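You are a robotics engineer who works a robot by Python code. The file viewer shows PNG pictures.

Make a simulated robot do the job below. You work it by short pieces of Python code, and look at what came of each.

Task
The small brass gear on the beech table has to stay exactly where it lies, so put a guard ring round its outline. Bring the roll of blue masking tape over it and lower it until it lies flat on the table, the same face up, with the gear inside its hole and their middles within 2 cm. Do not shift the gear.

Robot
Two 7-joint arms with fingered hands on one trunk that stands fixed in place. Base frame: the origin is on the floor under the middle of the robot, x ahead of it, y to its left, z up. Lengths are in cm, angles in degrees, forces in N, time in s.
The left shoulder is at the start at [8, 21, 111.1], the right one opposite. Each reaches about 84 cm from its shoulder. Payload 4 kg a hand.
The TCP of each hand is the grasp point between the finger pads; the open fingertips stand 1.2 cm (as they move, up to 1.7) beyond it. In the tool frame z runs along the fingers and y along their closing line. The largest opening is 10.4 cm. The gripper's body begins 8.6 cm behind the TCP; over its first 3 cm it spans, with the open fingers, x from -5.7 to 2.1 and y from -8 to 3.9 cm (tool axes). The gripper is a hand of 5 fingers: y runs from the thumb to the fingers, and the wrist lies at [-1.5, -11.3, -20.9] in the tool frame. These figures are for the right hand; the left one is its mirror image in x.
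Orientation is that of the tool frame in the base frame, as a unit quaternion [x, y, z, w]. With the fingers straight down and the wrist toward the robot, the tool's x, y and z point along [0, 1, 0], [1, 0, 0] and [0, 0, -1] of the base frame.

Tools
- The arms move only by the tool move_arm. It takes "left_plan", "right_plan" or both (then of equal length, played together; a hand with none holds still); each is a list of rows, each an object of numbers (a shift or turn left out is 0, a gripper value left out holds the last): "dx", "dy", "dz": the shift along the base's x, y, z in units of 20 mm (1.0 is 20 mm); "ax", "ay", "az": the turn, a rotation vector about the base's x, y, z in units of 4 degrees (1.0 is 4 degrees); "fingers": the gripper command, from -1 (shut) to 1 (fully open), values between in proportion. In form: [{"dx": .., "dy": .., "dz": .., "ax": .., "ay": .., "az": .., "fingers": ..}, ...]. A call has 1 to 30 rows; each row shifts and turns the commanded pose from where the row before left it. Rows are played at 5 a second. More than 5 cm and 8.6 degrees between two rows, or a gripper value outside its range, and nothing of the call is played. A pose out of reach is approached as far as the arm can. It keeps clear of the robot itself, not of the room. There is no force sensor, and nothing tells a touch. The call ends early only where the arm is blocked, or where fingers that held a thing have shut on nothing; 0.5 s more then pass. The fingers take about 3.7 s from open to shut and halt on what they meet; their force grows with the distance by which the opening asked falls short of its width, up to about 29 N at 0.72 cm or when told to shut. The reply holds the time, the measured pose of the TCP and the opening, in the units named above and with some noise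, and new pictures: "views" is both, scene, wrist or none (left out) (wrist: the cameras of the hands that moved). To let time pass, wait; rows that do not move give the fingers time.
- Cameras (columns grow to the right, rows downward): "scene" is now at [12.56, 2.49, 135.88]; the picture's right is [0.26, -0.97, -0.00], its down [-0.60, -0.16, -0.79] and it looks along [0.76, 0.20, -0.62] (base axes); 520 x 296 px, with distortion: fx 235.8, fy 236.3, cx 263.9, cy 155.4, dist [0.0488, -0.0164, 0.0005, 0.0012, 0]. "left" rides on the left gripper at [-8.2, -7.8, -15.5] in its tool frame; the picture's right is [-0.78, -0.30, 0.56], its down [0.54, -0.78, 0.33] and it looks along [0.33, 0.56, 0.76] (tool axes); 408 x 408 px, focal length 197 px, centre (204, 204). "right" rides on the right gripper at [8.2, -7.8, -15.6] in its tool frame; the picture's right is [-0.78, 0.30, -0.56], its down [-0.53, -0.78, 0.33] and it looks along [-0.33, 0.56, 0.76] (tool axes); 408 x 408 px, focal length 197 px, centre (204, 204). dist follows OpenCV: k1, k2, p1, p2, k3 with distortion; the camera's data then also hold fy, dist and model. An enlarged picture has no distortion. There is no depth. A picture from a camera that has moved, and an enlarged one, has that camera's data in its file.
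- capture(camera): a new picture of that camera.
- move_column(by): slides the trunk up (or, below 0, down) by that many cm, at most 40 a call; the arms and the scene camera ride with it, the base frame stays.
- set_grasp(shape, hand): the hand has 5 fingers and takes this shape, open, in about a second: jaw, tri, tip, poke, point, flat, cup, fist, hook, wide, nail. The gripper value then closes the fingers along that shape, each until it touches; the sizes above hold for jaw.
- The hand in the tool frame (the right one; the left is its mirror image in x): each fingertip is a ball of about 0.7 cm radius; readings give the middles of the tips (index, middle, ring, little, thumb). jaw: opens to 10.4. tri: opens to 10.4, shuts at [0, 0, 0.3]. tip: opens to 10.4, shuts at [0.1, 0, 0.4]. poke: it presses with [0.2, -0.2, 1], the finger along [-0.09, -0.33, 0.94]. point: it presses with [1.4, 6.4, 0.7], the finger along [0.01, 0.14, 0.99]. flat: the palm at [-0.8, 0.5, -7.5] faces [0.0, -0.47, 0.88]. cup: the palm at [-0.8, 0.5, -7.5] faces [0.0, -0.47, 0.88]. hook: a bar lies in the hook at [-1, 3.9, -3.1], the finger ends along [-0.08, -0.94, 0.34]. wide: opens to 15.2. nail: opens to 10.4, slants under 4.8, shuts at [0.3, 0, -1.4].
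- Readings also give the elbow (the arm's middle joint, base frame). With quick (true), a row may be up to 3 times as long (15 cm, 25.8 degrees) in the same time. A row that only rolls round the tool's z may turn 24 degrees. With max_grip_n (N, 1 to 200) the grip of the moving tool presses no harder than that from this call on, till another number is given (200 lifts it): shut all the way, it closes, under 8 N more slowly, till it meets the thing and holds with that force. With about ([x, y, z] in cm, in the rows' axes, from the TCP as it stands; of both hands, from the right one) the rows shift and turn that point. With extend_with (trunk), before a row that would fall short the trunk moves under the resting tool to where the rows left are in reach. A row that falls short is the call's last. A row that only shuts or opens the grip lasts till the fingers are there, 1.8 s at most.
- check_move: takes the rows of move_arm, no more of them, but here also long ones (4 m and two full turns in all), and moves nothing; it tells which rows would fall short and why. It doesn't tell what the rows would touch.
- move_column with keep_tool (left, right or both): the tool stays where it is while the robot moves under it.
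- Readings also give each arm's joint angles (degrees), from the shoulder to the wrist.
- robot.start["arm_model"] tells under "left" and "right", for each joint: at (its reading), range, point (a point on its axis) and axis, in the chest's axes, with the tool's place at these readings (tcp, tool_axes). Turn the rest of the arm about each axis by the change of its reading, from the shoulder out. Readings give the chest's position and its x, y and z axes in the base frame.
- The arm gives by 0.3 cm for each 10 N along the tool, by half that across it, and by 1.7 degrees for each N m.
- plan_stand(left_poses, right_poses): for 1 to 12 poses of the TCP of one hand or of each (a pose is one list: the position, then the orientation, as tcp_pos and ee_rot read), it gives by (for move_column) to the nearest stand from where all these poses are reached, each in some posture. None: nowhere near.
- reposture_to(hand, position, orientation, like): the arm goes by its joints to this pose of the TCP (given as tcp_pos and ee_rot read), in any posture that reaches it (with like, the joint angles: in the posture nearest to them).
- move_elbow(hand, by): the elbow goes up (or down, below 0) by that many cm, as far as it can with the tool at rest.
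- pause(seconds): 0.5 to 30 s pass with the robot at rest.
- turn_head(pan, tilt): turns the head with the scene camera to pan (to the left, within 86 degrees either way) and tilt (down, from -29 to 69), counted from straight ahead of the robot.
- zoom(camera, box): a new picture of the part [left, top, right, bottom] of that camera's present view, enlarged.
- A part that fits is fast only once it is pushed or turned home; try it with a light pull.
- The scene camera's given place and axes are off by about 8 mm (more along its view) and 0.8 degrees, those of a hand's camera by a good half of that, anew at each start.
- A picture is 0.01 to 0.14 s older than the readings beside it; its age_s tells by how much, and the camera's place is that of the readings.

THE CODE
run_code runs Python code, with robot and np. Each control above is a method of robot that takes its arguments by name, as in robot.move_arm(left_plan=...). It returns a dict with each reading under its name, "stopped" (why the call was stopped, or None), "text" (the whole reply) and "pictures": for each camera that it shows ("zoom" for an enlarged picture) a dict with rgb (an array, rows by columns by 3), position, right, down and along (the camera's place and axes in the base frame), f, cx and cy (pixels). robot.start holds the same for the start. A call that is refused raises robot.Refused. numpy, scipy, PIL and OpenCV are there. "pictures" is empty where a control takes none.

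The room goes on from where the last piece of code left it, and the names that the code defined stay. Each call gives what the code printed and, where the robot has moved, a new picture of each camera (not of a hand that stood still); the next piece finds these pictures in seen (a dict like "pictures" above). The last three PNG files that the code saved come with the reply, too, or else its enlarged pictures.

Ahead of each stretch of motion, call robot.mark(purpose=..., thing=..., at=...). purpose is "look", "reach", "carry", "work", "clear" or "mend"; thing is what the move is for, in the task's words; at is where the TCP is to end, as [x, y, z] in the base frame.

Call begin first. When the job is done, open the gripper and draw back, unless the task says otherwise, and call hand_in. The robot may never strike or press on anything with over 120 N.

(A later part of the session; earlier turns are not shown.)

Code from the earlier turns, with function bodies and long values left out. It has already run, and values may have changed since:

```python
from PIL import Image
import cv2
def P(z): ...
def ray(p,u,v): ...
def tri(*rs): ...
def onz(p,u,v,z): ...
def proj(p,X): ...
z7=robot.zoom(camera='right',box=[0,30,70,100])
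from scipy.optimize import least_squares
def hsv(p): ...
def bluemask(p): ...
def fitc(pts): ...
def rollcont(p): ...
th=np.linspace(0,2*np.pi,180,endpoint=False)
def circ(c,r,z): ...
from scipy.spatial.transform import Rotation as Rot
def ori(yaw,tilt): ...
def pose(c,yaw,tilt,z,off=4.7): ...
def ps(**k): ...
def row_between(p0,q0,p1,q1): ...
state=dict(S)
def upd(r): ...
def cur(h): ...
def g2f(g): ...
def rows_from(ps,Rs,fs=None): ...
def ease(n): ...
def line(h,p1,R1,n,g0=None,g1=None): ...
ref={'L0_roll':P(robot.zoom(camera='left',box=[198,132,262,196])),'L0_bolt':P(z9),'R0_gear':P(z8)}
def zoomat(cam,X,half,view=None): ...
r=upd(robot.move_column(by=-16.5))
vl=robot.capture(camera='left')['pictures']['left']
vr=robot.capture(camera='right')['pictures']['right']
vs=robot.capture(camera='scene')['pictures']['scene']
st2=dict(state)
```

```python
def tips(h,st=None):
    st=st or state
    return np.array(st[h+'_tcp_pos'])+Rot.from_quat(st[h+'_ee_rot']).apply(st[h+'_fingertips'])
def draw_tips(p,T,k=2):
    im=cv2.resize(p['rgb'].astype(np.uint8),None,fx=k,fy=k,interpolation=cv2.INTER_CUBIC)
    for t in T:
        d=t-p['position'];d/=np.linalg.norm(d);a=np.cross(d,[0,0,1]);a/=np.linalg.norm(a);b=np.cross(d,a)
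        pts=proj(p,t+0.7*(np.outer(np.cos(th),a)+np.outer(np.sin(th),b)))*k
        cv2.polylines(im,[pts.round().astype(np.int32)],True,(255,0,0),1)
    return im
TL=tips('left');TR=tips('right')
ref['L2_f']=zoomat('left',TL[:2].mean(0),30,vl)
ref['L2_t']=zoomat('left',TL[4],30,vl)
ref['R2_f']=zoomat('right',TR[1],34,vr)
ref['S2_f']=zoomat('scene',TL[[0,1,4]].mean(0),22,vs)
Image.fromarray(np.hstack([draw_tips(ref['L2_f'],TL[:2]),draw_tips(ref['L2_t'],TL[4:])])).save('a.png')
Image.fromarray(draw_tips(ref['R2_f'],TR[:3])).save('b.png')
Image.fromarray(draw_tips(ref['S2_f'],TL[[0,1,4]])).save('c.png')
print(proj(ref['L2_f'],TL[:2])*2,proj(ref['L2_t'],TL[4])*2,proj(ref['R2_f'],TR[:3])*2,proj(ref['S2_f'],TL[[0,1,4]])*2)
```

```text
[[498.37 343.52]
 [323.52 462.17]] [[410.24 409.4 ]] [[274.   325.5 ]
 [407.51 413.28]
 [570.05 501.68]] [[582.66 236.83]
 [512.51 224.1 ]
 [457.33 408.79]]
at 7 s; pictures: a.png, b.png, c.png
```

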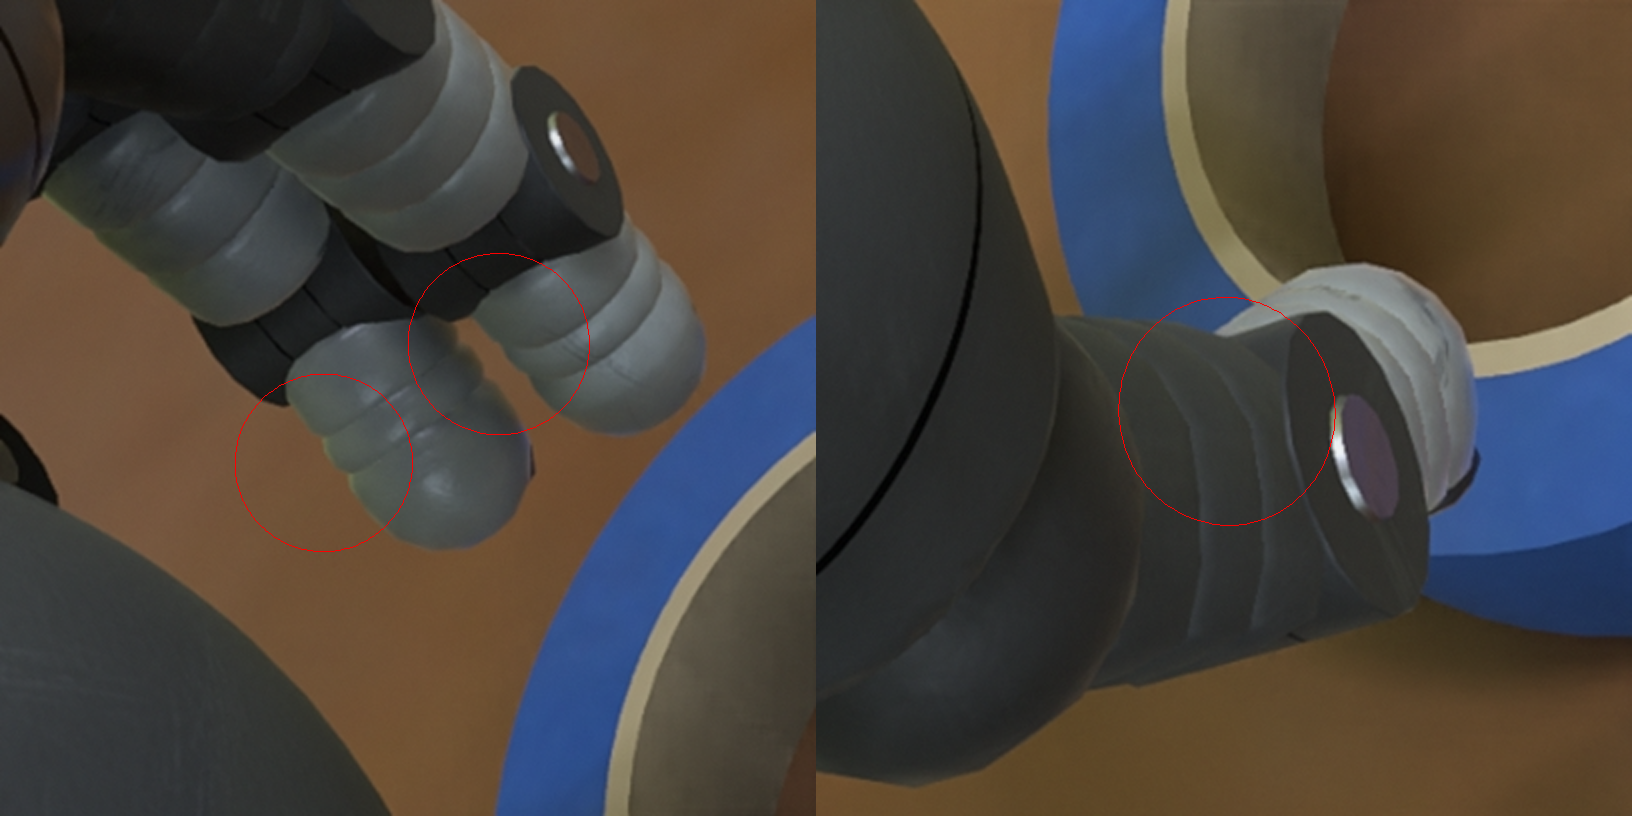

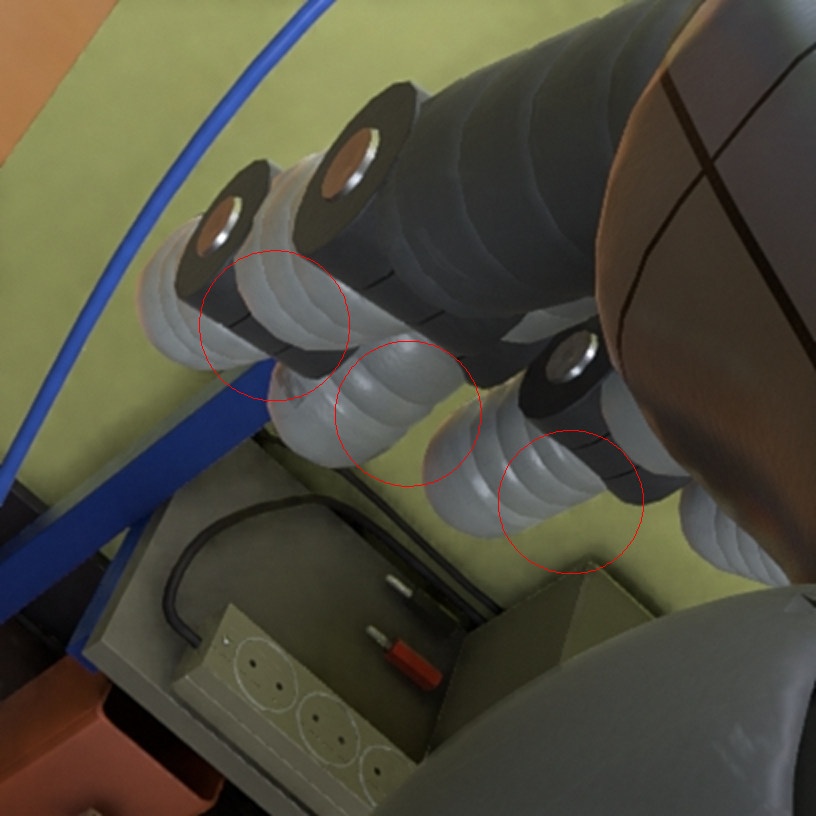

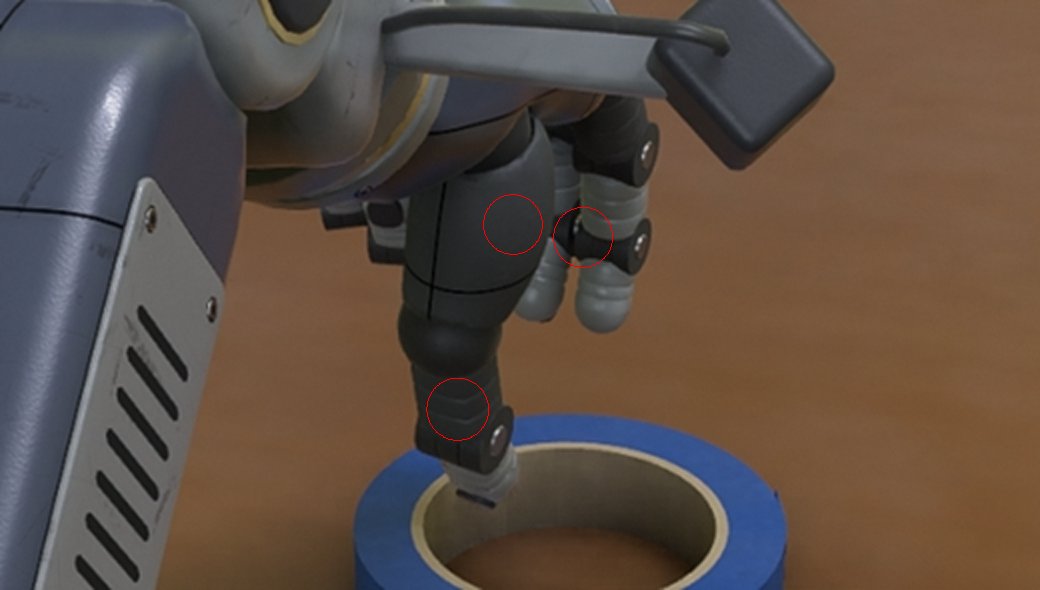

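```python
def corr(p,e):
    M=np.stack([p['right'],p['down'],p['along']],1)
    M2=M@Rot.from_rotvec(np.radians(e[3:6])).as_matrix()
    q=dict(p);q['position']=p['position']+M@e[:3];q['right'],q['down'],q['along']=M2.T
    return q
def onz_many(p,uv,z):
    uv=np.asarray(uv,float)
    d=p['along']+np.outer((uv[:,0]-p['cx'])/p['f'],p['right'])+np.outer((uv[:,1]-p['cy'])/p['f'],p['down'])
    return p['position']+d*((z-p['position'][2])/d[:,2])[:,None]
def core_edge(p):
    # boundary between blue face and the tan core
    r=p['rgb'].astype(float)
    blue=((r[...,2]-r[...,0])>14).astype(np.uint8)
    tan=((r[...,0]-r[...,2]>15)&(r[...,1]>0.82*r[...,0])&(r[...,1]>100)).astype(np.uint8)
    edge=(blue>0)&(cv2.erode(blue,np.ones((3,3),np.uint8))==0)&(cv2.dilate(tan,np.ones((5,5),np.uint8))>0)
    v,u=np.nonzero(edge);return np.stack([u,v],1).astype(float)
ref['R0_roll']=P(z7)
obs=[('L0_bolt',0,195,194),('L1_bolt',0,252,270),('L2_bolt',0,189,204),('S1_bolt',0,252,148),('S2_roll',0,221,252),
('R0_gear',1,275.5,226.5),('R1_gear',1,218.5,207.5),('R2_gear',1,266,248.5),('S1_gear',1,317,157),('S2_gear',1,323,184.5),
('R0_gear',2,163.5,158),('R1_gear',2,100,121),('R2_gear',2,146,147),('S1_gear',2,206.5,127),('S2_gear',2,197,149)]
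edges={n:core_edge(ref[n]) for n in ('L0_roll','L1_roll','L2_roll','S1_roll','S2_roll','R0_roll')}
for n in edges:
    e=edges[n];print(n,len(e));edges[n]=e[np.random.RandomState(0).choice(len(e),60,replace=False)]
RL=Rot.from_quat(st2['left_ee_rot']);RR=Rot.from_quat(st2['right_ee_rot'])
tipobs=[('L2_f',TL[0],RL,615/2,346/2),('L2_f',TL[1],RL,443/2,461/2),('R2_f',TR[1],RR,340/2,396/2),('R2_f',TR[2],RR,494/2,467/2),('R2_f',TR[0],RR,210/2,297/2),('S2_f',TL[0],RL,604/2,305/2),('S2_f',TL[1],RL,535/2,294/2)]
ci={'L':0,'R':1,'S':2}
def resid(x,usetips,freez):
    E=x[:18].reshape(3,6);X=x[18:27].reshape(3,3);c=x[27:31];dz=x[31]
    out=[]
    for n,k,u,v in obs:
        q=corr(ref[n],E[ci[n[0]]]);dist=(X[k]-q['position'])@q['along']
        out+=list((proj(q,X[k])[0]-[u,v])/q['f']*dist/0.08)
    for n,e in edges.items():
        q=corr(ref[n],E[ci[n[0]]]);pts=onz_many(q,e,c[2])
        rr=np.linalg.norm(pts[:,:2]-c[:2],axis=1)-c[3]
        out+=list(rr/0.08*np.sqrt(3/60))
    if usetips:
        for n,T,Rt,u,v in tipobs:
            q=corr(ref[n],E[ci[n[0]]]);T2=T+Rt.apply([0,0,dz]);dist=(T2-q['position'])@q['along']
            out+=list((proj(q,T2)[0]-[u,v])/q['f']*dist/0.1)
    out.append((X[0,2]-X[1,2])/0.03)
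    out+=list((E/np.array([[.4]*3+[.4]*3,[.4]*3+[.4]*3,[.7,.7,1.1,.7,.7,.7]])).ravel())
    out.append(dz/(1.0 if freez else 0.01))
    return np.array(out)
x0=np.r_[np.zeros(18),68.7,20.7,74.1,69.2,-30.8,74.1,68.9,-27.4,74.9,78.8,19.4,76.2,4.1,0]
sols={}
for ut,fz in ((0,0),(1,0),(1,1)):
    s=least_squares(resid,x0,args=(ut,fz));x=s.x;sols[ut,fz]=x
    sd=np.sqrt(np.diag(np.linalg.inv(s.jac.T@s.jac)))
    print(ut,fz,'chi2',2*s.cost);print(x[:18].reshape(3,6));print(x[18:27].reshape(3,3),x[27:],sd[27:])
```

```text
L0_roll 806
L1_roll 872
L2_roll 589
S1_roll 523
S2_roll 293
R0_roll 483
0 0 chi2 14.821882601430806
[[-0.18  0.29  0.1  -0.26 -0.42 -0.17]
 [ 0.44  0.06  0.24 -0.45 -0.14 -0.12]
 [-0.66 -0.23 -1.47  0.35  0.3  -0.26]]
[[ 68.65  21.3   74.02]
 [ 69.09 -31.34  74.02]
 [ 68.76 -27.96  74.75]] [78.64 20.08 76.11  4.12  0.  ] [0.28 0.28 0.27 0.03 0.01]
1 0 chi2 29.891385835727114
[[-0.73 -0.07  0.07 -0.31 -0.45 -0.08]
 [ 0.7   0.16 -0.2  -0.16 -0.15  0.23]
 [-1.23 -0.59 -1.85  0.53  0.57 -0.11]]
[[ 68.95  21.58  74.51]
 [ 69.07 -31.23  74.51]
 [ 68.75 -27.84  75.26]] [78.94 20.32 76.64  4.13  0.  ] [0.17 0.08 0.14 0.02 0.01]
1 1 chi2 26.073303981875636
[[-0.46  0.08  0.1  -0.35 -0.48 -0.06]
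 [ 0.39  0.3  -0.04 -0.2  -0.05  0.21]
 [-1.12 -0.34 -1.67  0.48  0.52 -0.11]]
[[ 68.82  21.51  74.21]
 [ 68.99 -31.24  74.21]
 [ 68.67 -27.85  74.94]] [78.8  20.25 76.34  4.13  0.49] [0.19 0.09 0.21 0.02 0.25]
at 7 s; pictures: none, as the robot has not moved
```

```python
TILT=11
g=pose((78.8,20.25),-5,TILT,75.85)
for c,yaw in (((68.85,-29.25),-33),((69.3,-29.65),-33),((69.6,-29.9),-33)):
    seq=[list(state['left_tcp_pos'])+list(state['left_ee_rot']),g,pose((78.8,20.25),-5,TILT,81),pose((74,-5),-19,TILT,82),pose(c,yaw,TILT,80.5),pose(c,yaw,TILT,75.8)]
    L=[row_between(a[:3],a[3:],b[:3],b[3:]) for a,b in zip(seq,seq[1:])]
    print(robot.check_move(left_plan=L)['text'])
print(g)
```

```text
every row is in reach
left fingertips at the last pose, as now bent (base frame): [[67.0, -29.1, 75.9], [67.9, -27.7, 75.9], [64.8, -23.7, 81.0], [65.3, -22.6, 81.5], [62.4, -25.2, 74.8]]
every row is in reach
left fingertips at the last pose, as now bent (base frame): [[67.5, -29.5, 75.9], [68.4, -28.1, 75.9], [65.2, -24.1, 81.0], [65.7, -23.0, 81.5], [62.9, -25.6, 74.8]]
every row is in reach
left fingertips at the last pose, as now bent (base frame): [[67.8, -29.7, 75.9], [68.7, -28.3, 75.9], [65.5, -24.4, 81.0], [66.0, -23.3, 81.5], [63.2, -25.8, 74.8]]
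[74.1178849189688, 20.659631990913994, 75.85, 0.7338830582030756, 0.6724799243147214, 0.06475245184421731, 0.07066490116267297]
at 7 s; pictures: scene
```

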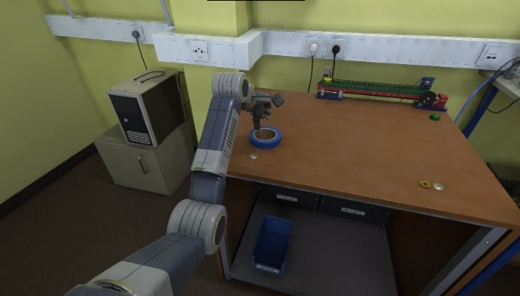

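```python
g=pose((78.8,20.25),-5,TILT,75.95)
robot.mark(purpose='reach',thing='roll of blue masking tape',at=g[:3])
p0,Ra=cur('left');n=8;s=ease(n);sx=np.r_[ease(5),np.ones(n-5)]
rv=(ori(-5,TILT)*Ra.inv()).as_rotvec()
ps_=[np.r_[p0[:2]+(np.array(g[:2])-p0[:2])*a,p0[2]+(g[2]-p0[2])*b] for a,b in zip(sx,s)]
Rs=[Rot.from_rotvec(rv*a)*Ra for a in sx]
fs=[g2f(4.6+(3.7-4.6)*a) for a in np.minimum(1,np.arange(n+1)/2)]
r=upd(robot.move_arm(left_plan=rows_from(ps_,Rs,fs),views='both'))
print(r['text'])
st3=dict(state)
ref['L3_roll']=zoomat('left',[77.5,20,75.5],80,r['pictures']['left'])
ref['S3_roll']=zoomat('scene',[76,20,75],26,r['pictures']['scene'])
```

```text
time_s: 8.8
left_tcp_pos: [74.07, 20.71, 75.95]
left_ee_rot: [0.733, 0.673, 0.067, 0.07]
left_finger_gap: 3.8
left_shape: tri
left_fingertips: [[-0.82, 2.6, 0.41], [0.88, 2.64, 0.42], [2.55, -0.75, -5.6], [3.7, -0.75, -6.22], [-0.06, -2.73, 0.32]]
left_joint angles: [3.5, 61.3, -1.2, 56.9, 7.0, -70.1, -7.0]
left_elbow: [33.39, 22.54, 78.42]
right_tcp_pos: [58.77, -48.95, 93.5]
right_ee_rot: [0.641, 0.762, 0.066, 0.054]
right_finger_gap: 10.38
right_shape: jaw
right_fingertips: [[0.64, 5.75, 0.29], [-1.07, 5.93, 0.38], [-2.89, 5.91, -0.01], [-4.27, 5.69, -1.86], [-0.03, -5.92, 0.21]]
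right_joint angles: [22.6, 90.1, 41.4, 54.8, -9.3, -106.0, -52.5]
right_elbow: [36.04, -31.26, 93.19]
left joints allow a turn about the tool's z of: [60.0, -80.0]
trunk travel left (down, up): [-32.1, 51.9]
chest position: [0.29, -0.13, 94.66]
chest axes: [[1.0, 0.0, -0.0035], [0.0, 1.0, 0.0007], [0.0035, -0.0007, 1.0]]
head pan, tilt: [15.0, 37.9]
at 9 s; pictures: scene, left, 091_zoom.png, 092_zoom.png
```

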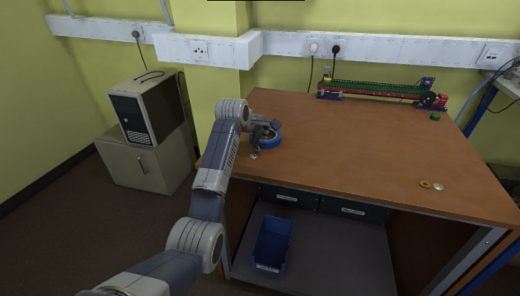

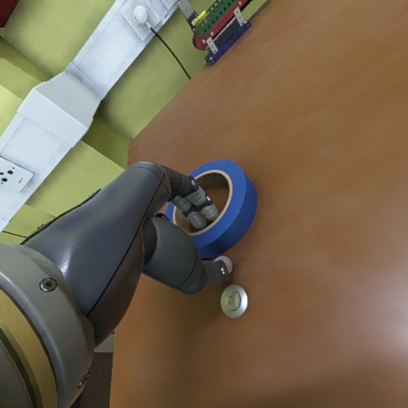

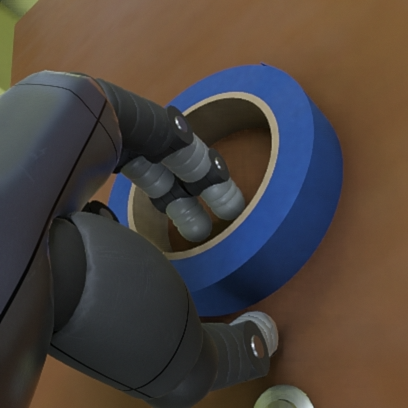

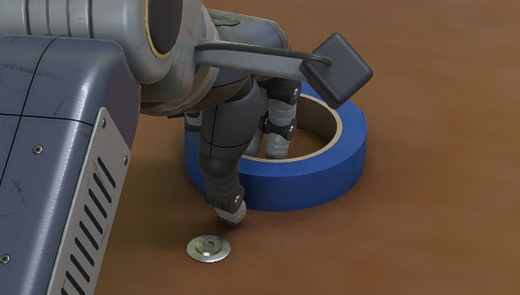

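```python
ref['L3_bolt']=zoomat('left',[68.7,20.7,74],30,seen['left'])
for n in ('L3_roll','S3_roll'):
    e=core_edge(ref[n]);x=sols[1,1]
    q=corr(ref[n],x[:18].reshape(3,6)[ci[n[0]]]);rr=np.linalg.norm(onz_many(q,e,x[29])[:,:2]-x[27:29],axis=1)-x[30]
    e=e[abs(rr)<0.4];print(n,len(e),len(rr),rr[abs(rr)<0.4].mean(),rr[abs(rr)<0.4].std())
    edges[n]=e[np.random.RandomState(0).choice(len(e),60,replace=False)]
obs.append(('S3_roll',0,208,244.5))
for ut,fz in ((0,0),(1,0),(1,1)):
    s=least_squares(resid,x0,args=(ut,fz));x=s.x;sols[ut,fz]=x
    sd=np.sqrt(np.diag(np.linalg.inv(s.jac.T@s.jac)))
    print(ut,fz,'chi2',2*s.cost);print(x[:18].reshape(3,6));print(x[18:27].reshape(3,3),x[27:],sd[27:])
print(tips('left'))
```

```text
L3_roll 418 443 0.01026262420689548 0.11713644728334956
S3_roll 198 198 0.02732117645818282 0.03545352775372642
0 0 chi2 16.626083076156203
[[-0.19  0.33  0.12 -0.17 -0.38 -0.23]
 [ 0.47  0.06  0.25 -0.46 -0.13 -0.13]
 [-0.64 -0.25 -1.47  0.34  0.32 -0.27]]
[[ 68.65  21.27  74.03]
 [ 69.1  -31.37  74.03]
 [ 68.78 -27.99  74.76]] [78.65 20.03 76.11  4.12  0.  ] [0.27 0.27 0.25 0.02 0.01]
1 0 chi2 33.22576856523647
[[-0.75 -0.01  0.11 -0.2  -0.43 -0.14]
 [ 0.7   0.16 -0.15 -0.13 -0.13  0.25]
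 [-1.23 -0.61 -1.79  0.52  0.59 -0.11]]
[[ 68.99  21.59  74.5 ]
 [ 69.12 -31.24  74.5 ]
 [ 68.8  -27.85  75.24]] [78.99 20.3  76.62  4.13  0.  ] [0.16 0.08 0.13 0.02 0.01]
1 1 chi2 30.111834875859795
[[-0.51  0.14  0.15 -0.21 -0.45 -0.13]
 [ 0.43  0.29 -0.02 -0.17 -0.04  0.23]
 [-1.15 -0.39 -1.63  0.48  0.55 -0.12]]
[[ 68.88  21.52  74.24]
 [ 69.05 -31.25  74.24]
 [ 68.73 -27.86  74.97]] [78.87 20.24 76.36  4.13  0.43] [0.18 0.08 0.2  0.02 0.24]
[[76.62 19.67 76.05]
 [76.81 21.36 76.05]
 [72.47 23.38 81.31]
 [72.45 24.54 81.92]
 [71.46 20.88 75.11]]
at 9 s; pictures: 094_zoom.png
```

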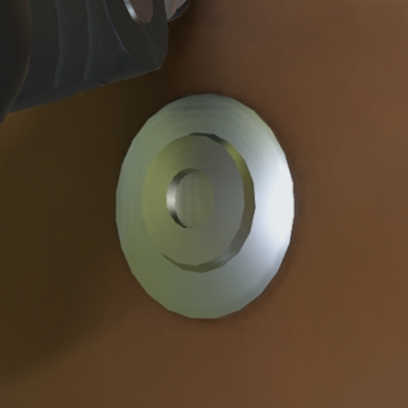

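```python
obs.append(('L3_bolt',0,186,198.5))
robot.mark(purpose='reach',thing='roll of blue masking tape',at=[74.15,20.7,75.8])
r=upd(robot.move_arm(left_plan=[dict(dx=0.03,dz=-0.075,fingers=g2f(3.0)),dict(fingers=-1)],max_grip_n=15,views='both'))
print(r['text'])
st4=dict(state)
ref['L4_roll']=zoomat('left',[77.5,20,75.5],80,r['pictures']['left'])
ref['S4_roll']=zoomat('scene',[76,20,75],26,r['pictures']['scene'])
```

```text
time_s: 10.8
left_tcp_pos: [74.18, 20.67, 75.72]
left_ee_rot: [0.733, 0.673, 0.067, 0.07]
left_finger_gap: 1.22
left_shape: tri
left_fingertips: [[-0.92, 1.35, 0.38], [0.84, 1.44, 0.34], [2.48, -0.71, -6.14], [3.5, -0.85, -6.67], [0.01, -1.34, 0.28]]
left_joint angles: [3.4, 61.3, -1.2, 56.5, 7.0, -69.8, -6.9]
left_elbow: [33.39, 22.54, 78.42]
right_tcp_pos: [58.78, -48.95, 93.49]
right_ee_rot: [0.641, 0.762, 0.066, 0.054]
right_finger_gap: 10.38
right_shape: jaw
right_fingertips: [[0.64, 5.75, 0.29], [-1.07, 5.93, 0.38], [-2.89, 5.91, -0.01], [-4.27, 5.69, -1.86], [-0.03, -5.92, 0.21]]
right_joint angles: [22.6, 90.0, 41.4, 54.9, -9.3, -106.0, -52.5]
right_elbow: [36.04, -31.26, 93.19]
left joints allow a turn about the tool's z of: [60.0, -80.0]
trunk travel left (down, up): [-32.1, 51.9]
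chest position: [0.3, -0.13, 94.65]
chest axes: [[1.0, 0.0, -0.0036], [0.0, 1.0, 0.0007], [0.0036, -0.0007, 1.0]]
head pan, tilt: [15.0, 37.9]
at 11 s; pictures: scene, left, 096_zoom.png, 097_zoom.png
```

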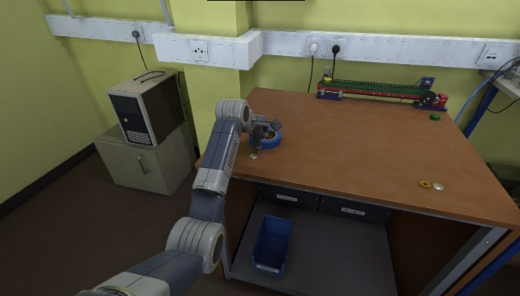

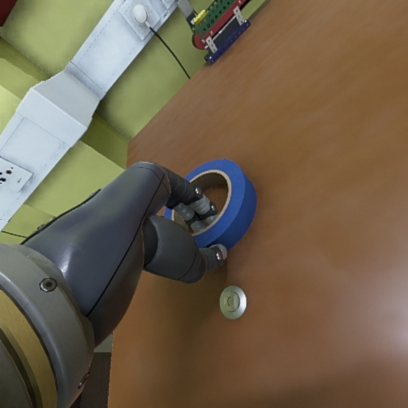

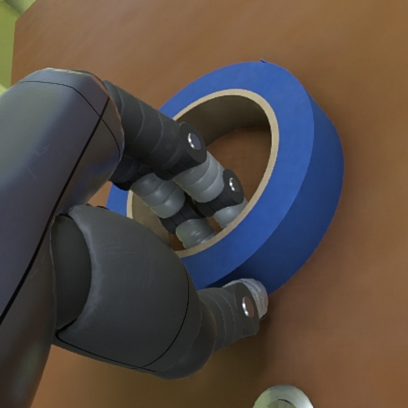

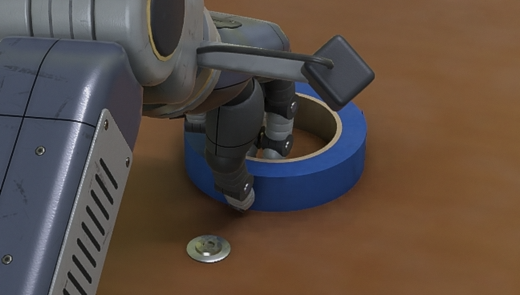

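```python
tgt=pose((68.9,-29.25),-33,TILT,75.75)
robot.mark(purpose='carry',thing='roll of blue masking tape',at=tgt[:3])
r=upd(robot.move_arm(left_plan=[dict(dz=0.15),dict(dz=0.4),dict(dz=0.6,dy=-0.1),dict(dz=0.65,dy=-0.25),dict(dz=0.5,dy=-0.35),dict(dz=0.25,dy=-0.3)],views='both'))
print(r['text'])
st5=dict(state)
c5=np.array(state['left_tcp_pos'])-st4['left_tcp_pos']
ref['L5_roll']=zoomat('left',c5+[77.5,20,75.5],80,r['pictures']['left'])
ref['S5_roll']=zoomat('scene',c5+[76,20,75],26,r['pictures']['scene'])
```

```text
time_s: 12.4
left_tcp_pos: [74.07, 18.67, 80.79]
left_ee_rot: [0.734, 0.672, 0.066, 0.07]
left_finger_gap: 1.23
left_shape: tri
left_fingertips: [[-0.92, 1.35, 0.38], [0.89, 1.29, 0.34], [2.5, -0.38, -6.6], [3.76, -0.5, -7.1], [0.01, -1.34, 0.28]]
left_joint angles: [1.4, 67.1, -1.9, 56.5, 5.6, -75.3, -4.0]
left_elbow: [34.76, 21.47, 81.2]
right_tcp_pos: [58.78, -48.96, 93.48]
right_ee_rot: [0.641, 0.762, 0.066, 0.054]
right_finger_gap: 10.38
right_shape: jaw
right_fingertips: [[0.64, 5.75, 0.29], [-1.07, 5.93, 0.38], [-2.89, 5.91, -0.01], [-4.27, 5.69, -1.86], [-0.03, -5.92, 0.21]]
right_joint angles: [22.6, 90.0, 41.4, 54.9, -9.3, -106.0, -52.5]
right_elbow: [36.04, -31.26, 93.19]
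left joints allow a turn about the tool's z of: [60.0, -80.0]
trunk travel left (down, up): [-32.1, 51.9]
chest position: [0.31, -0.14, 94.65]
chest axes: [[1.0, 0.0, -0.0037], [0.0, 1.0, 0.0009], [0.0037, -0.0009, 1.0]]
head pan, tilt: [15.0, 37.9]
at 12 s; pictures: scene, left, 100_zoom.png, 101_zoom.png
```

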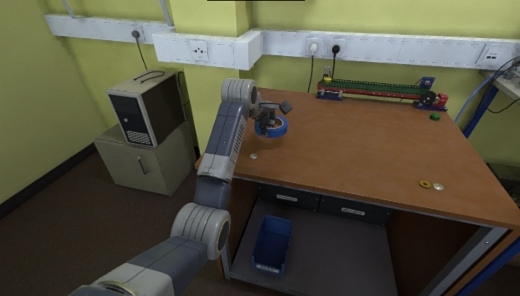

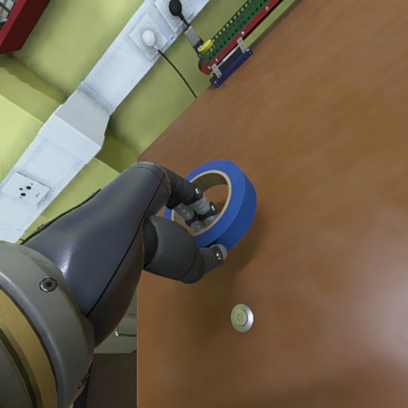

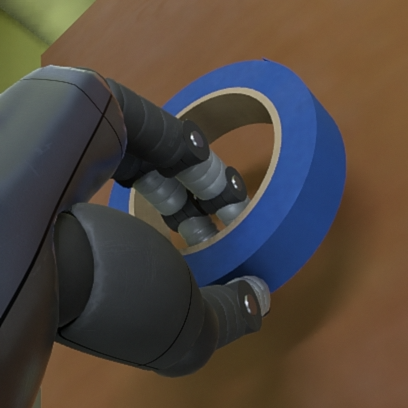

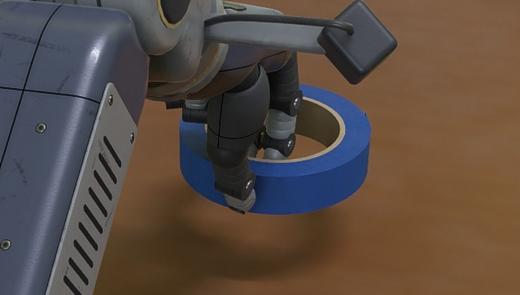

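```python
robot.mark(purpose='carry',thing='roll of blue masking tape',at=tgt[:3])
r=upd(robot.move_arm(left_plan=line('left',[tgt[0],tgt[1],79.6],ori(-33,TILT),22),views='both'))
print(r['text'])
st6=dict(state)
vr=robot.capture(camera='right')['pictures']['right']
ref['L6_roll']=zoomat('left',[68,-28.6,77],80,r['pictures']['left'])
ref['S6_roll']=zoomat('scene',[69,-29,76.5],30,r['pictures']['scene'])
ref['R6_roll']=zoomat('right',[69,-29,77],58,vr)
```

```text
time_s: 13.9
left_tcp_pos: [72.54, 10.66, 80.56]
left_ee_rot: [0.761, 0.642, 0.063, 0.073]
left_finger_gap: 0.01
left_shape: tri
left_fingertips: [[-0.89, 0.51, 0.35], [0.92, 0.58, 0.26], [2.53, -0.73, -5.59], [3.63, -0.97, -6.16], [-0.03, -0.37, 0.26]]
left_joint angles: [-5.1, 65.5, -4.0, 59.5, 4.7, -76.6, -0.4]
left_elbow: [34.37, 18.81, 80.33]
right_tcp_pos: [58.78, -48.96, 93.48]
right_ee_rot: [0.641, 0.762, 0.066, 0.054]
right_finger_gap: 10.38
right_shape: jaw
right_fingertips: [[0.64, 5.75, 0.29], [-1.07, 5.93, 0.38], [-2.89, 5.91, -0.01], [-4.27, 5.69, -1.86], [-0.03, -5.92, 0.21]]
right_joint angles: [22.6, 90.0, 41.4, 54.9, -9.3, -106.0, -52.5]
right_elbow: [36.04, -31.26, 93.19]
left joints allow a turn about the tool's z of: [60.0, -80.0]
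trunk travel left (down, up): [-32.1, 51.9]
chest position: [0.29, -0.15, 94.66]
chest axes: [[1.0, 0.0, -0.0035], [0.0, 1.0, 0.0009], [0.0035, -0.0009, 1.0]]
head pan, tilt: [15.0, 37.9]
stopped in row 6 (left hand): the held thing left the tool; the commanded pose is now the measured one
at 14 s; pictures: scene, left, 105_zoom.png, 106_zoom.png, 107_zoom.png
```

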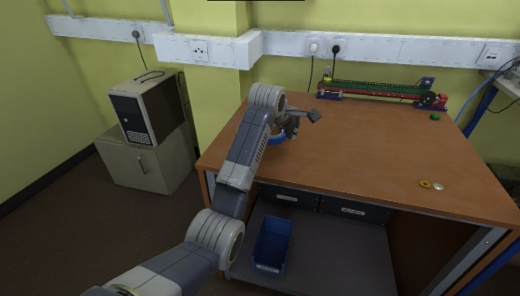

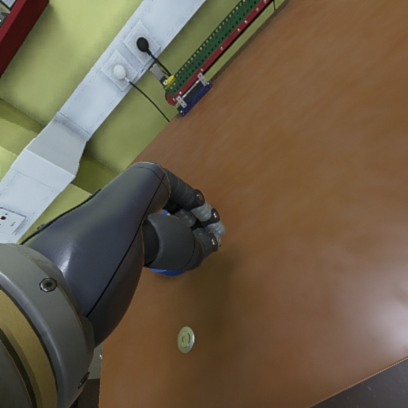

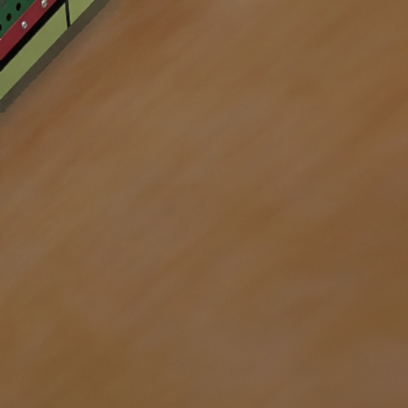

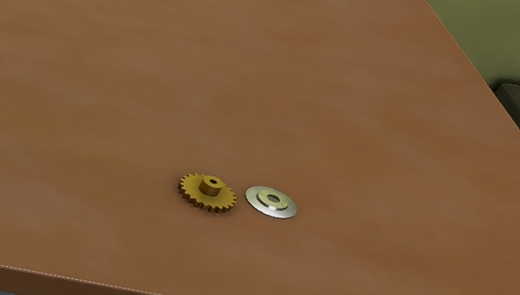

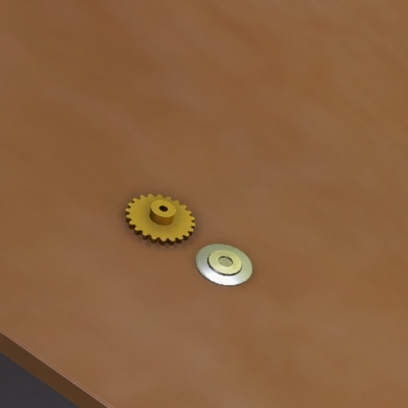

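```python
vs=seen['scene'];vl=seen['left']
a=zoomat('scene',[78,18,75],26,vs)
b=zoomat('left',[78,18,75],70,vl)
Image.fromarray(np.hstack([cv2.resize(a['rgb'],None,fx=2,fy=2),cv2.resize(b['rgb'],(590,590))])).save('a.png')
x=sols[1,0];E=x[:18].reshape(3,6)
T4=tips('left',st4)
Image.fromarray(draw_tips(corr(ref['L4_roll'],E[0]),T4[[0,1,4]],3)).save('b.png')
Image.fromarray(draw_tips(corr(ref['S4_roll'],E[2]),T4[[0,1,4]],3)).save('c.png')
print(T4, np.linalg.norm(T4[:,:2]-x[27:29],axis=1))
```

```text
[[75.49 19.64 75.6 ]
 [75.72 21.38 75.67]
 [72.51 23.28 81.62]
 [72.36 24.31 82.11]
 [72.92 20.79 75.19]] [3.56 3.44 7.13 7.75 6.09]
at 14 s; pictures: a.png, b.png, c.png
```

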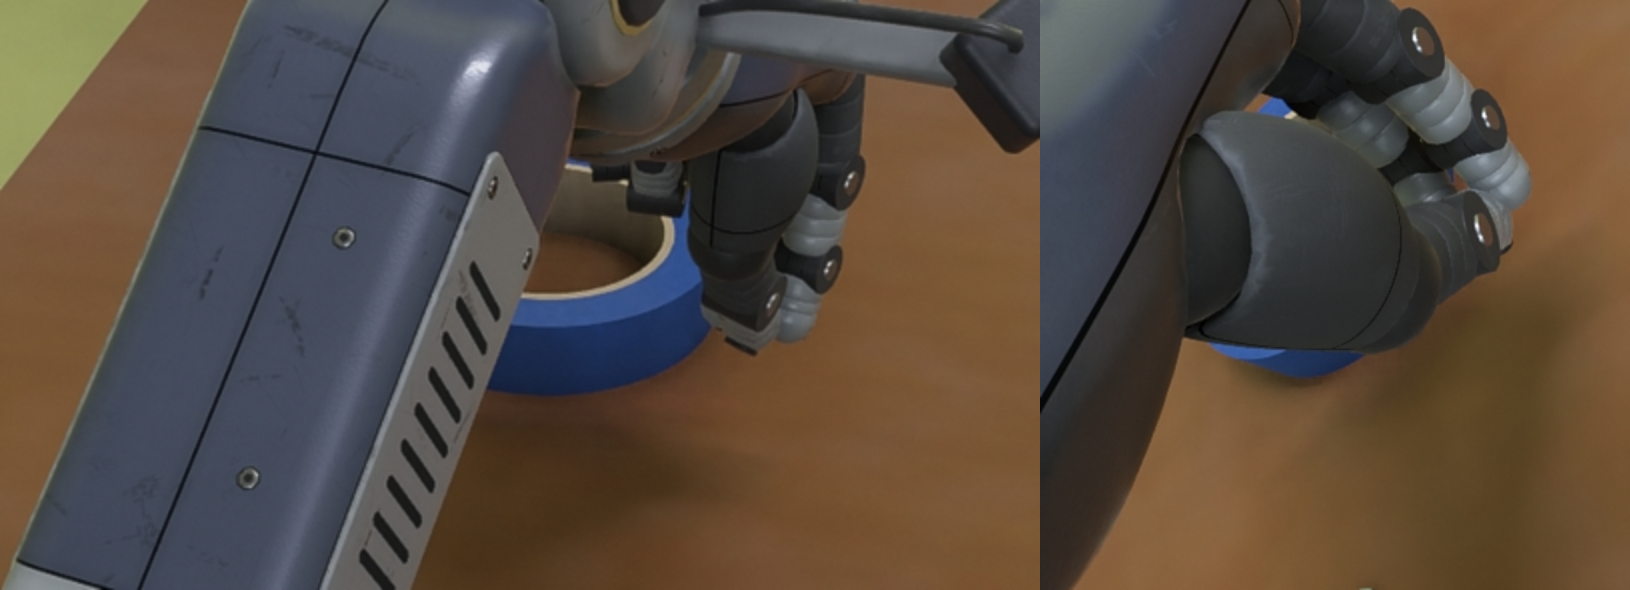

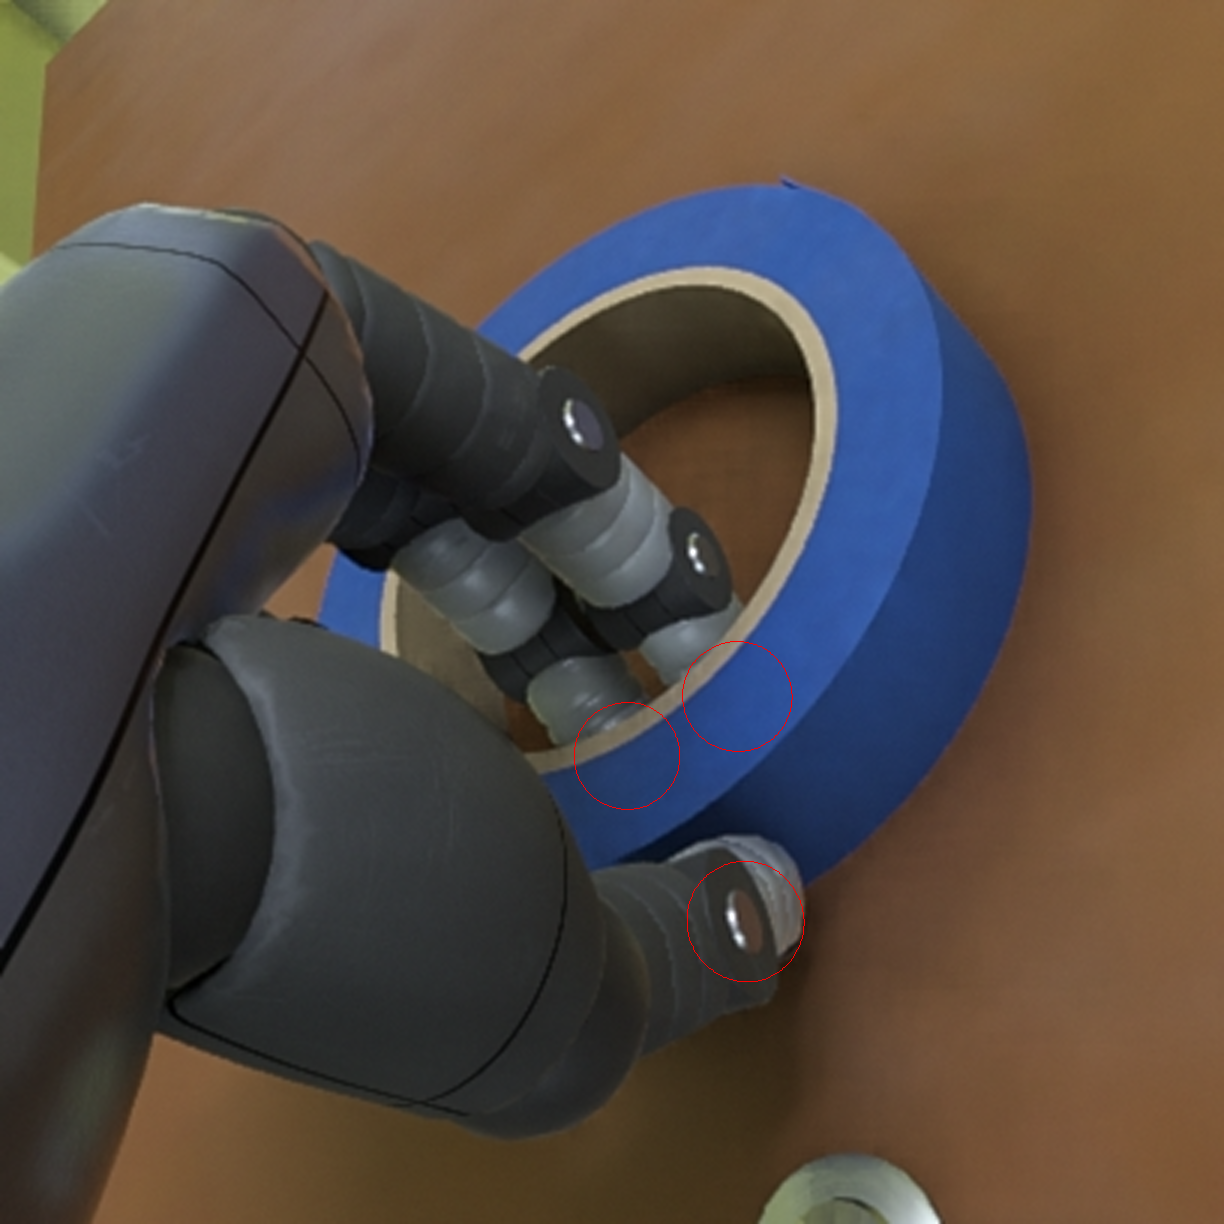

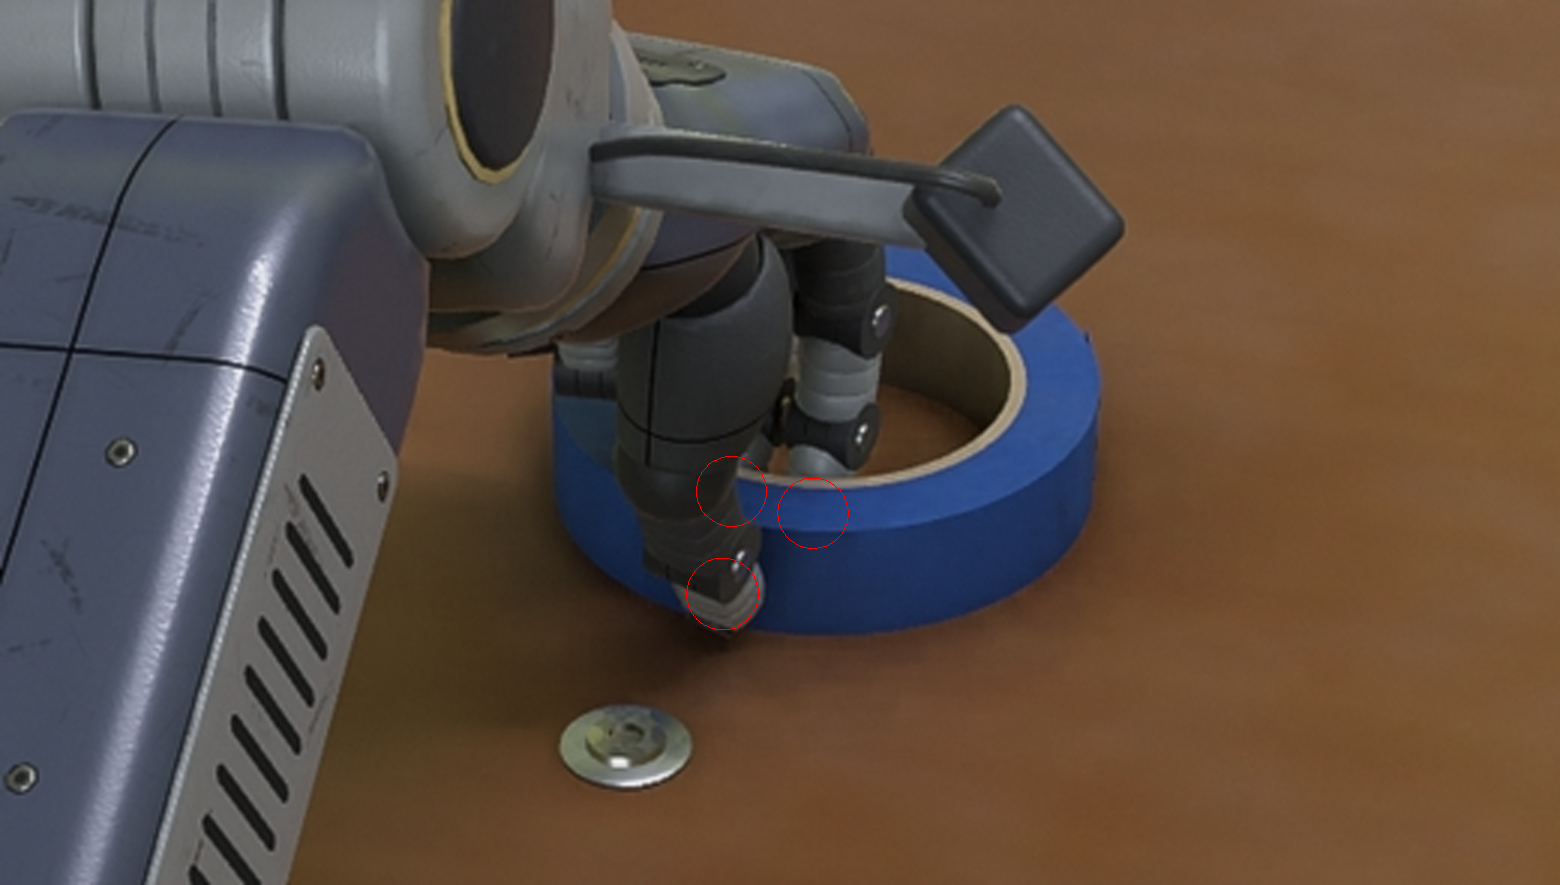

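```python
RC=4.13;RO=5.6;RI=3.79;HH=2.43
def sil_edge(p):
    r=p['rgb'].astype(float)
    blue=((r[...,2]-r[...,0])>14)&(r[...,2]>1.45*r[...,0])
    blue=cv2.morphologyEx(blue.astype(np.uint8),cv2.MORPH_OPEN,np.ones((3,3),np.uint8))
    wood=((r[...,0]>1.45*r[...,2])&(r[...,1]<0.80*r[...,0])&(r[...,0]>45)).astype(np.uint8)
    edge=(blue>0)&(cv2.erode(blue,np.ones((3,3),np.uint8))==0)&(cv2.dilate(wood,np.ones((5,5),np.uint8))>0)
    v,u=np.nonzero(edge);return np.stack([u,v],1).astype(float)
def ringpts(q,rad,dz):
    Rm=Rot.from_rotvec(np.radians([q[3],q[4],0]))
    return q[:3]+Rm.apply(circ((0,0),rad,dz))
from scipy.spatial import ConvexHull
def sdist(poly,pts):
    eq=ConvexHull(poly).equations
    return (pts@eq[:,:2].T+eq[:,2]).max(1)
def fit_ring(views,q0,fixz=False):
    data=[(p,core_edge(p),sil_edge(p)) for p in views]
    def res(q):
        out=[]
        for p,ce,se in data:
            if len(ce): out.append(sdist(proj(p,ringpts(q,RC,0)),ce))
            if len(se): out.append(sdist(np.vstack([proj(p,ringpts(q,RO,0)),proj(p,ringpts(q,RO,-HH))]),se)+1.0)
        if fixz: out.append((q[2:]-np.array(q0[2:]))*1e4)
        return np.concatenate(out)
    s=least_squares(res,np.array(q0,float),loss='soft_l1');s=least_squares(res,s.x,loss='cauchy')
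    return s.x,np.median(abs(s.fun))
for k,st in (('3',st3),('4',st4),('5',st5)):
    c0=np.array(st['left_tcp_pos'])+[4.8,-0.4,0.9]
    q,m=fit_ring([corr(ref['L%s_roll'%k],E[0])],[*c0,0,0]);q2,m2=fit_ring([corr(ref['S%s_roll'%k],E[2])],[*c0,0,0])
    print(k,q,m,'tool',Rot.from_quat(st['left_ee_rot']).inv().apply(q[:3]-st['left_tcp_pos']),'scene',q2,m2)
print('now',fit_ring([corr(a,E[2])],[79,18,76.62,0,0],True),fit_ring([corr(a,E[2]),corr(b,E[0])],[79,18,76.62,0,0]))
```

```text
3 [79.08 20.26 76.59 -0.07  0.02] 0.35857546876476576 tool [-0.02  5.06  0.35] scene [78.68 20.23 76.84  0.38 -0.23] 0.32348097719726354
4 [79.07 20.26 76.7   0.01  0.13] 0.3546242852134185 tool [ 0.01  5.   -0.01] scene [78.17 20.15 77.16  0.66  0.09] 0.3042820342547259
5 [78.86 18.08 81.76  0.29  0.3 ] 0.381424499567629 tool [-0.16  4.92 -0.03] scene [78.63 18.2  81.76  0.43 -0.02] 0.32000810621051556
now (array([82.06, 18.72, 76.62, -0.  , -0.  ]), np.float64(0.3236445264730037)) (array([82.07, 18.72, 76.66,  0.55, -0.54]), np.float64(0.3043661041623693))
at 14 s; pictures: none, as the robot has not moved
```

```python
TILT=10
g=pose((82.06,18.72),-5,TILT,75.55,off=4.88)
robot.mark(purpose='mend',thing='roll of blue masking tape',at=g[:3])
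p0,Ra=cur('left');n=14
sx=np.r_[ease(8),np.ones(n-8)];sz=np.r_[np.zeros(6),ease(n-6)]
rv=(ori(-5,TILT)*Ra.inv()).as_rotvec()
ps_=[np.r_[p0[:2]+(np.array(g[:2])-p0[:2])*a_,p0[2]+(g[2]-p0[2])*b_] for a_,b_ in zip(sx,sz)]
Rs=[Rot.from_rotvec(rv*a_)*Ra for a_ in sx]
r=upd(robot.move_arm(left_plan=rows_from(ps_,Rs,[g2f(3.4)]*(n+1)),views='both'))
def show(r):
    print({k:r[k] for k in ('stopped','time_s','left_tcp_pos','left_ee_rot','left_finger_gap','left_fingertips','left_joint angles')})
show(r);print(g)
st7=dict(state)
ref['L7_roll']=zoomat('left',[80.7,18.6,75.5],80,r['pictures']['left'])
ref['S7_roll']=zoomat('scene',[79,18.6,75],22,r['pictures']['scene'])
print(fit_ring([corr(ref['L7_roll'],E[0]),corr(ref['S7_roll'],E[2])],[82,18.7,76.6,0,0]));print(tips('left'))
```

```text
{'stopped': None, 'time_s': 17.5, 'left_tcp_pos': [77.37, 19.31, 75.72], 'left_ee_rot': [0.735, 0.673, 0.06, 0.064], 'left_finger_gap': 3.44, 'left_fingertips': [[-0.87, 2.42, 0.34], [0.81, 2.4, 0.39], [2.53, -0.73, -5.59], [3.63, -0.97, -6.16], [-0.04, -2.49, 0.25]], 'left_joint angles': [1.8, 68.4, -1.6, 42.9, 6.2, -64.3, -5.9]}
[77.19856987331228, 19.14532002460857, 75.55, 0.7344717739534478, 0.6730193829094223, 0.05888156633778747, 0.06425795390070171]
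(array([82.24, 18.74, 76.54,  0.21, -0.25]), np.float64(0.40995517272267534))
[[79.73 18.23 75.81]
 [79.86 19.9  75.76]
 [75.9  21.97 81.1 ]
 [75.66 23.09 81.62]
 [74.97 19.48 75.04]]
at 17 s; pictures: scene, left, 112_zoom.png, 113_zoom.png
```

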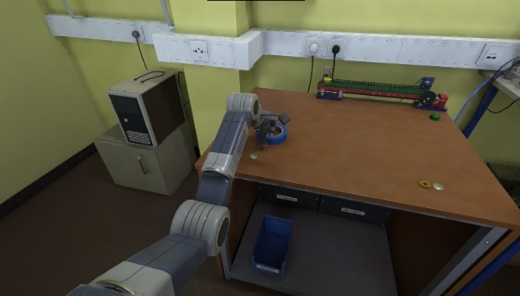

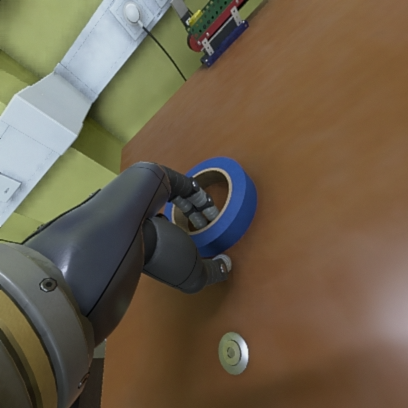

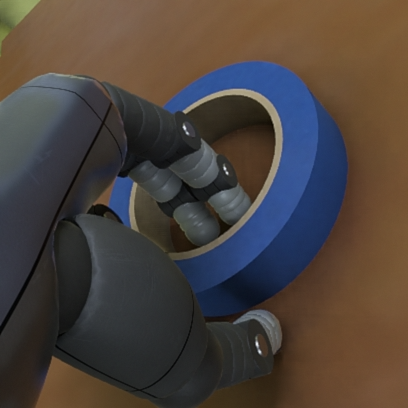

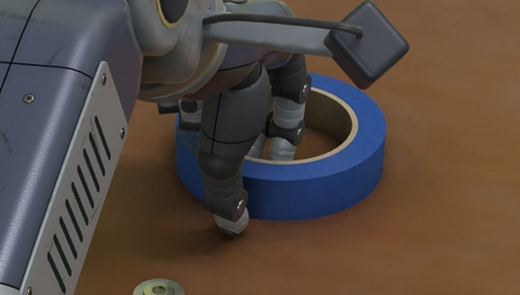

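```python
T=tips('left')
t1=zoomat('scene',T[4]+[0,-.3,-1],9,seen['scene'])
t2=zoomat('scene',[85,15.5,75],10,seen['scene'])
t3=P(robot.zoom(camera='left',box=[195,145,255,205]))
Image.fromarray(np.vstack([t1['rgb'],t2['rgb']])).resize((1040,1180)).save('a.png')
old=ref['L3_roll']['rgb'][30:183,180:333]
Image.fromarray(np.hstack([cv2.resize(t3['rgb'],(816,816)),cv2.resize(old,(816,816),interpolation=cv2.INTER_CUBIC)])).save('b.png')
```

```text
at 17 s; pictures: a.png, b.png
```

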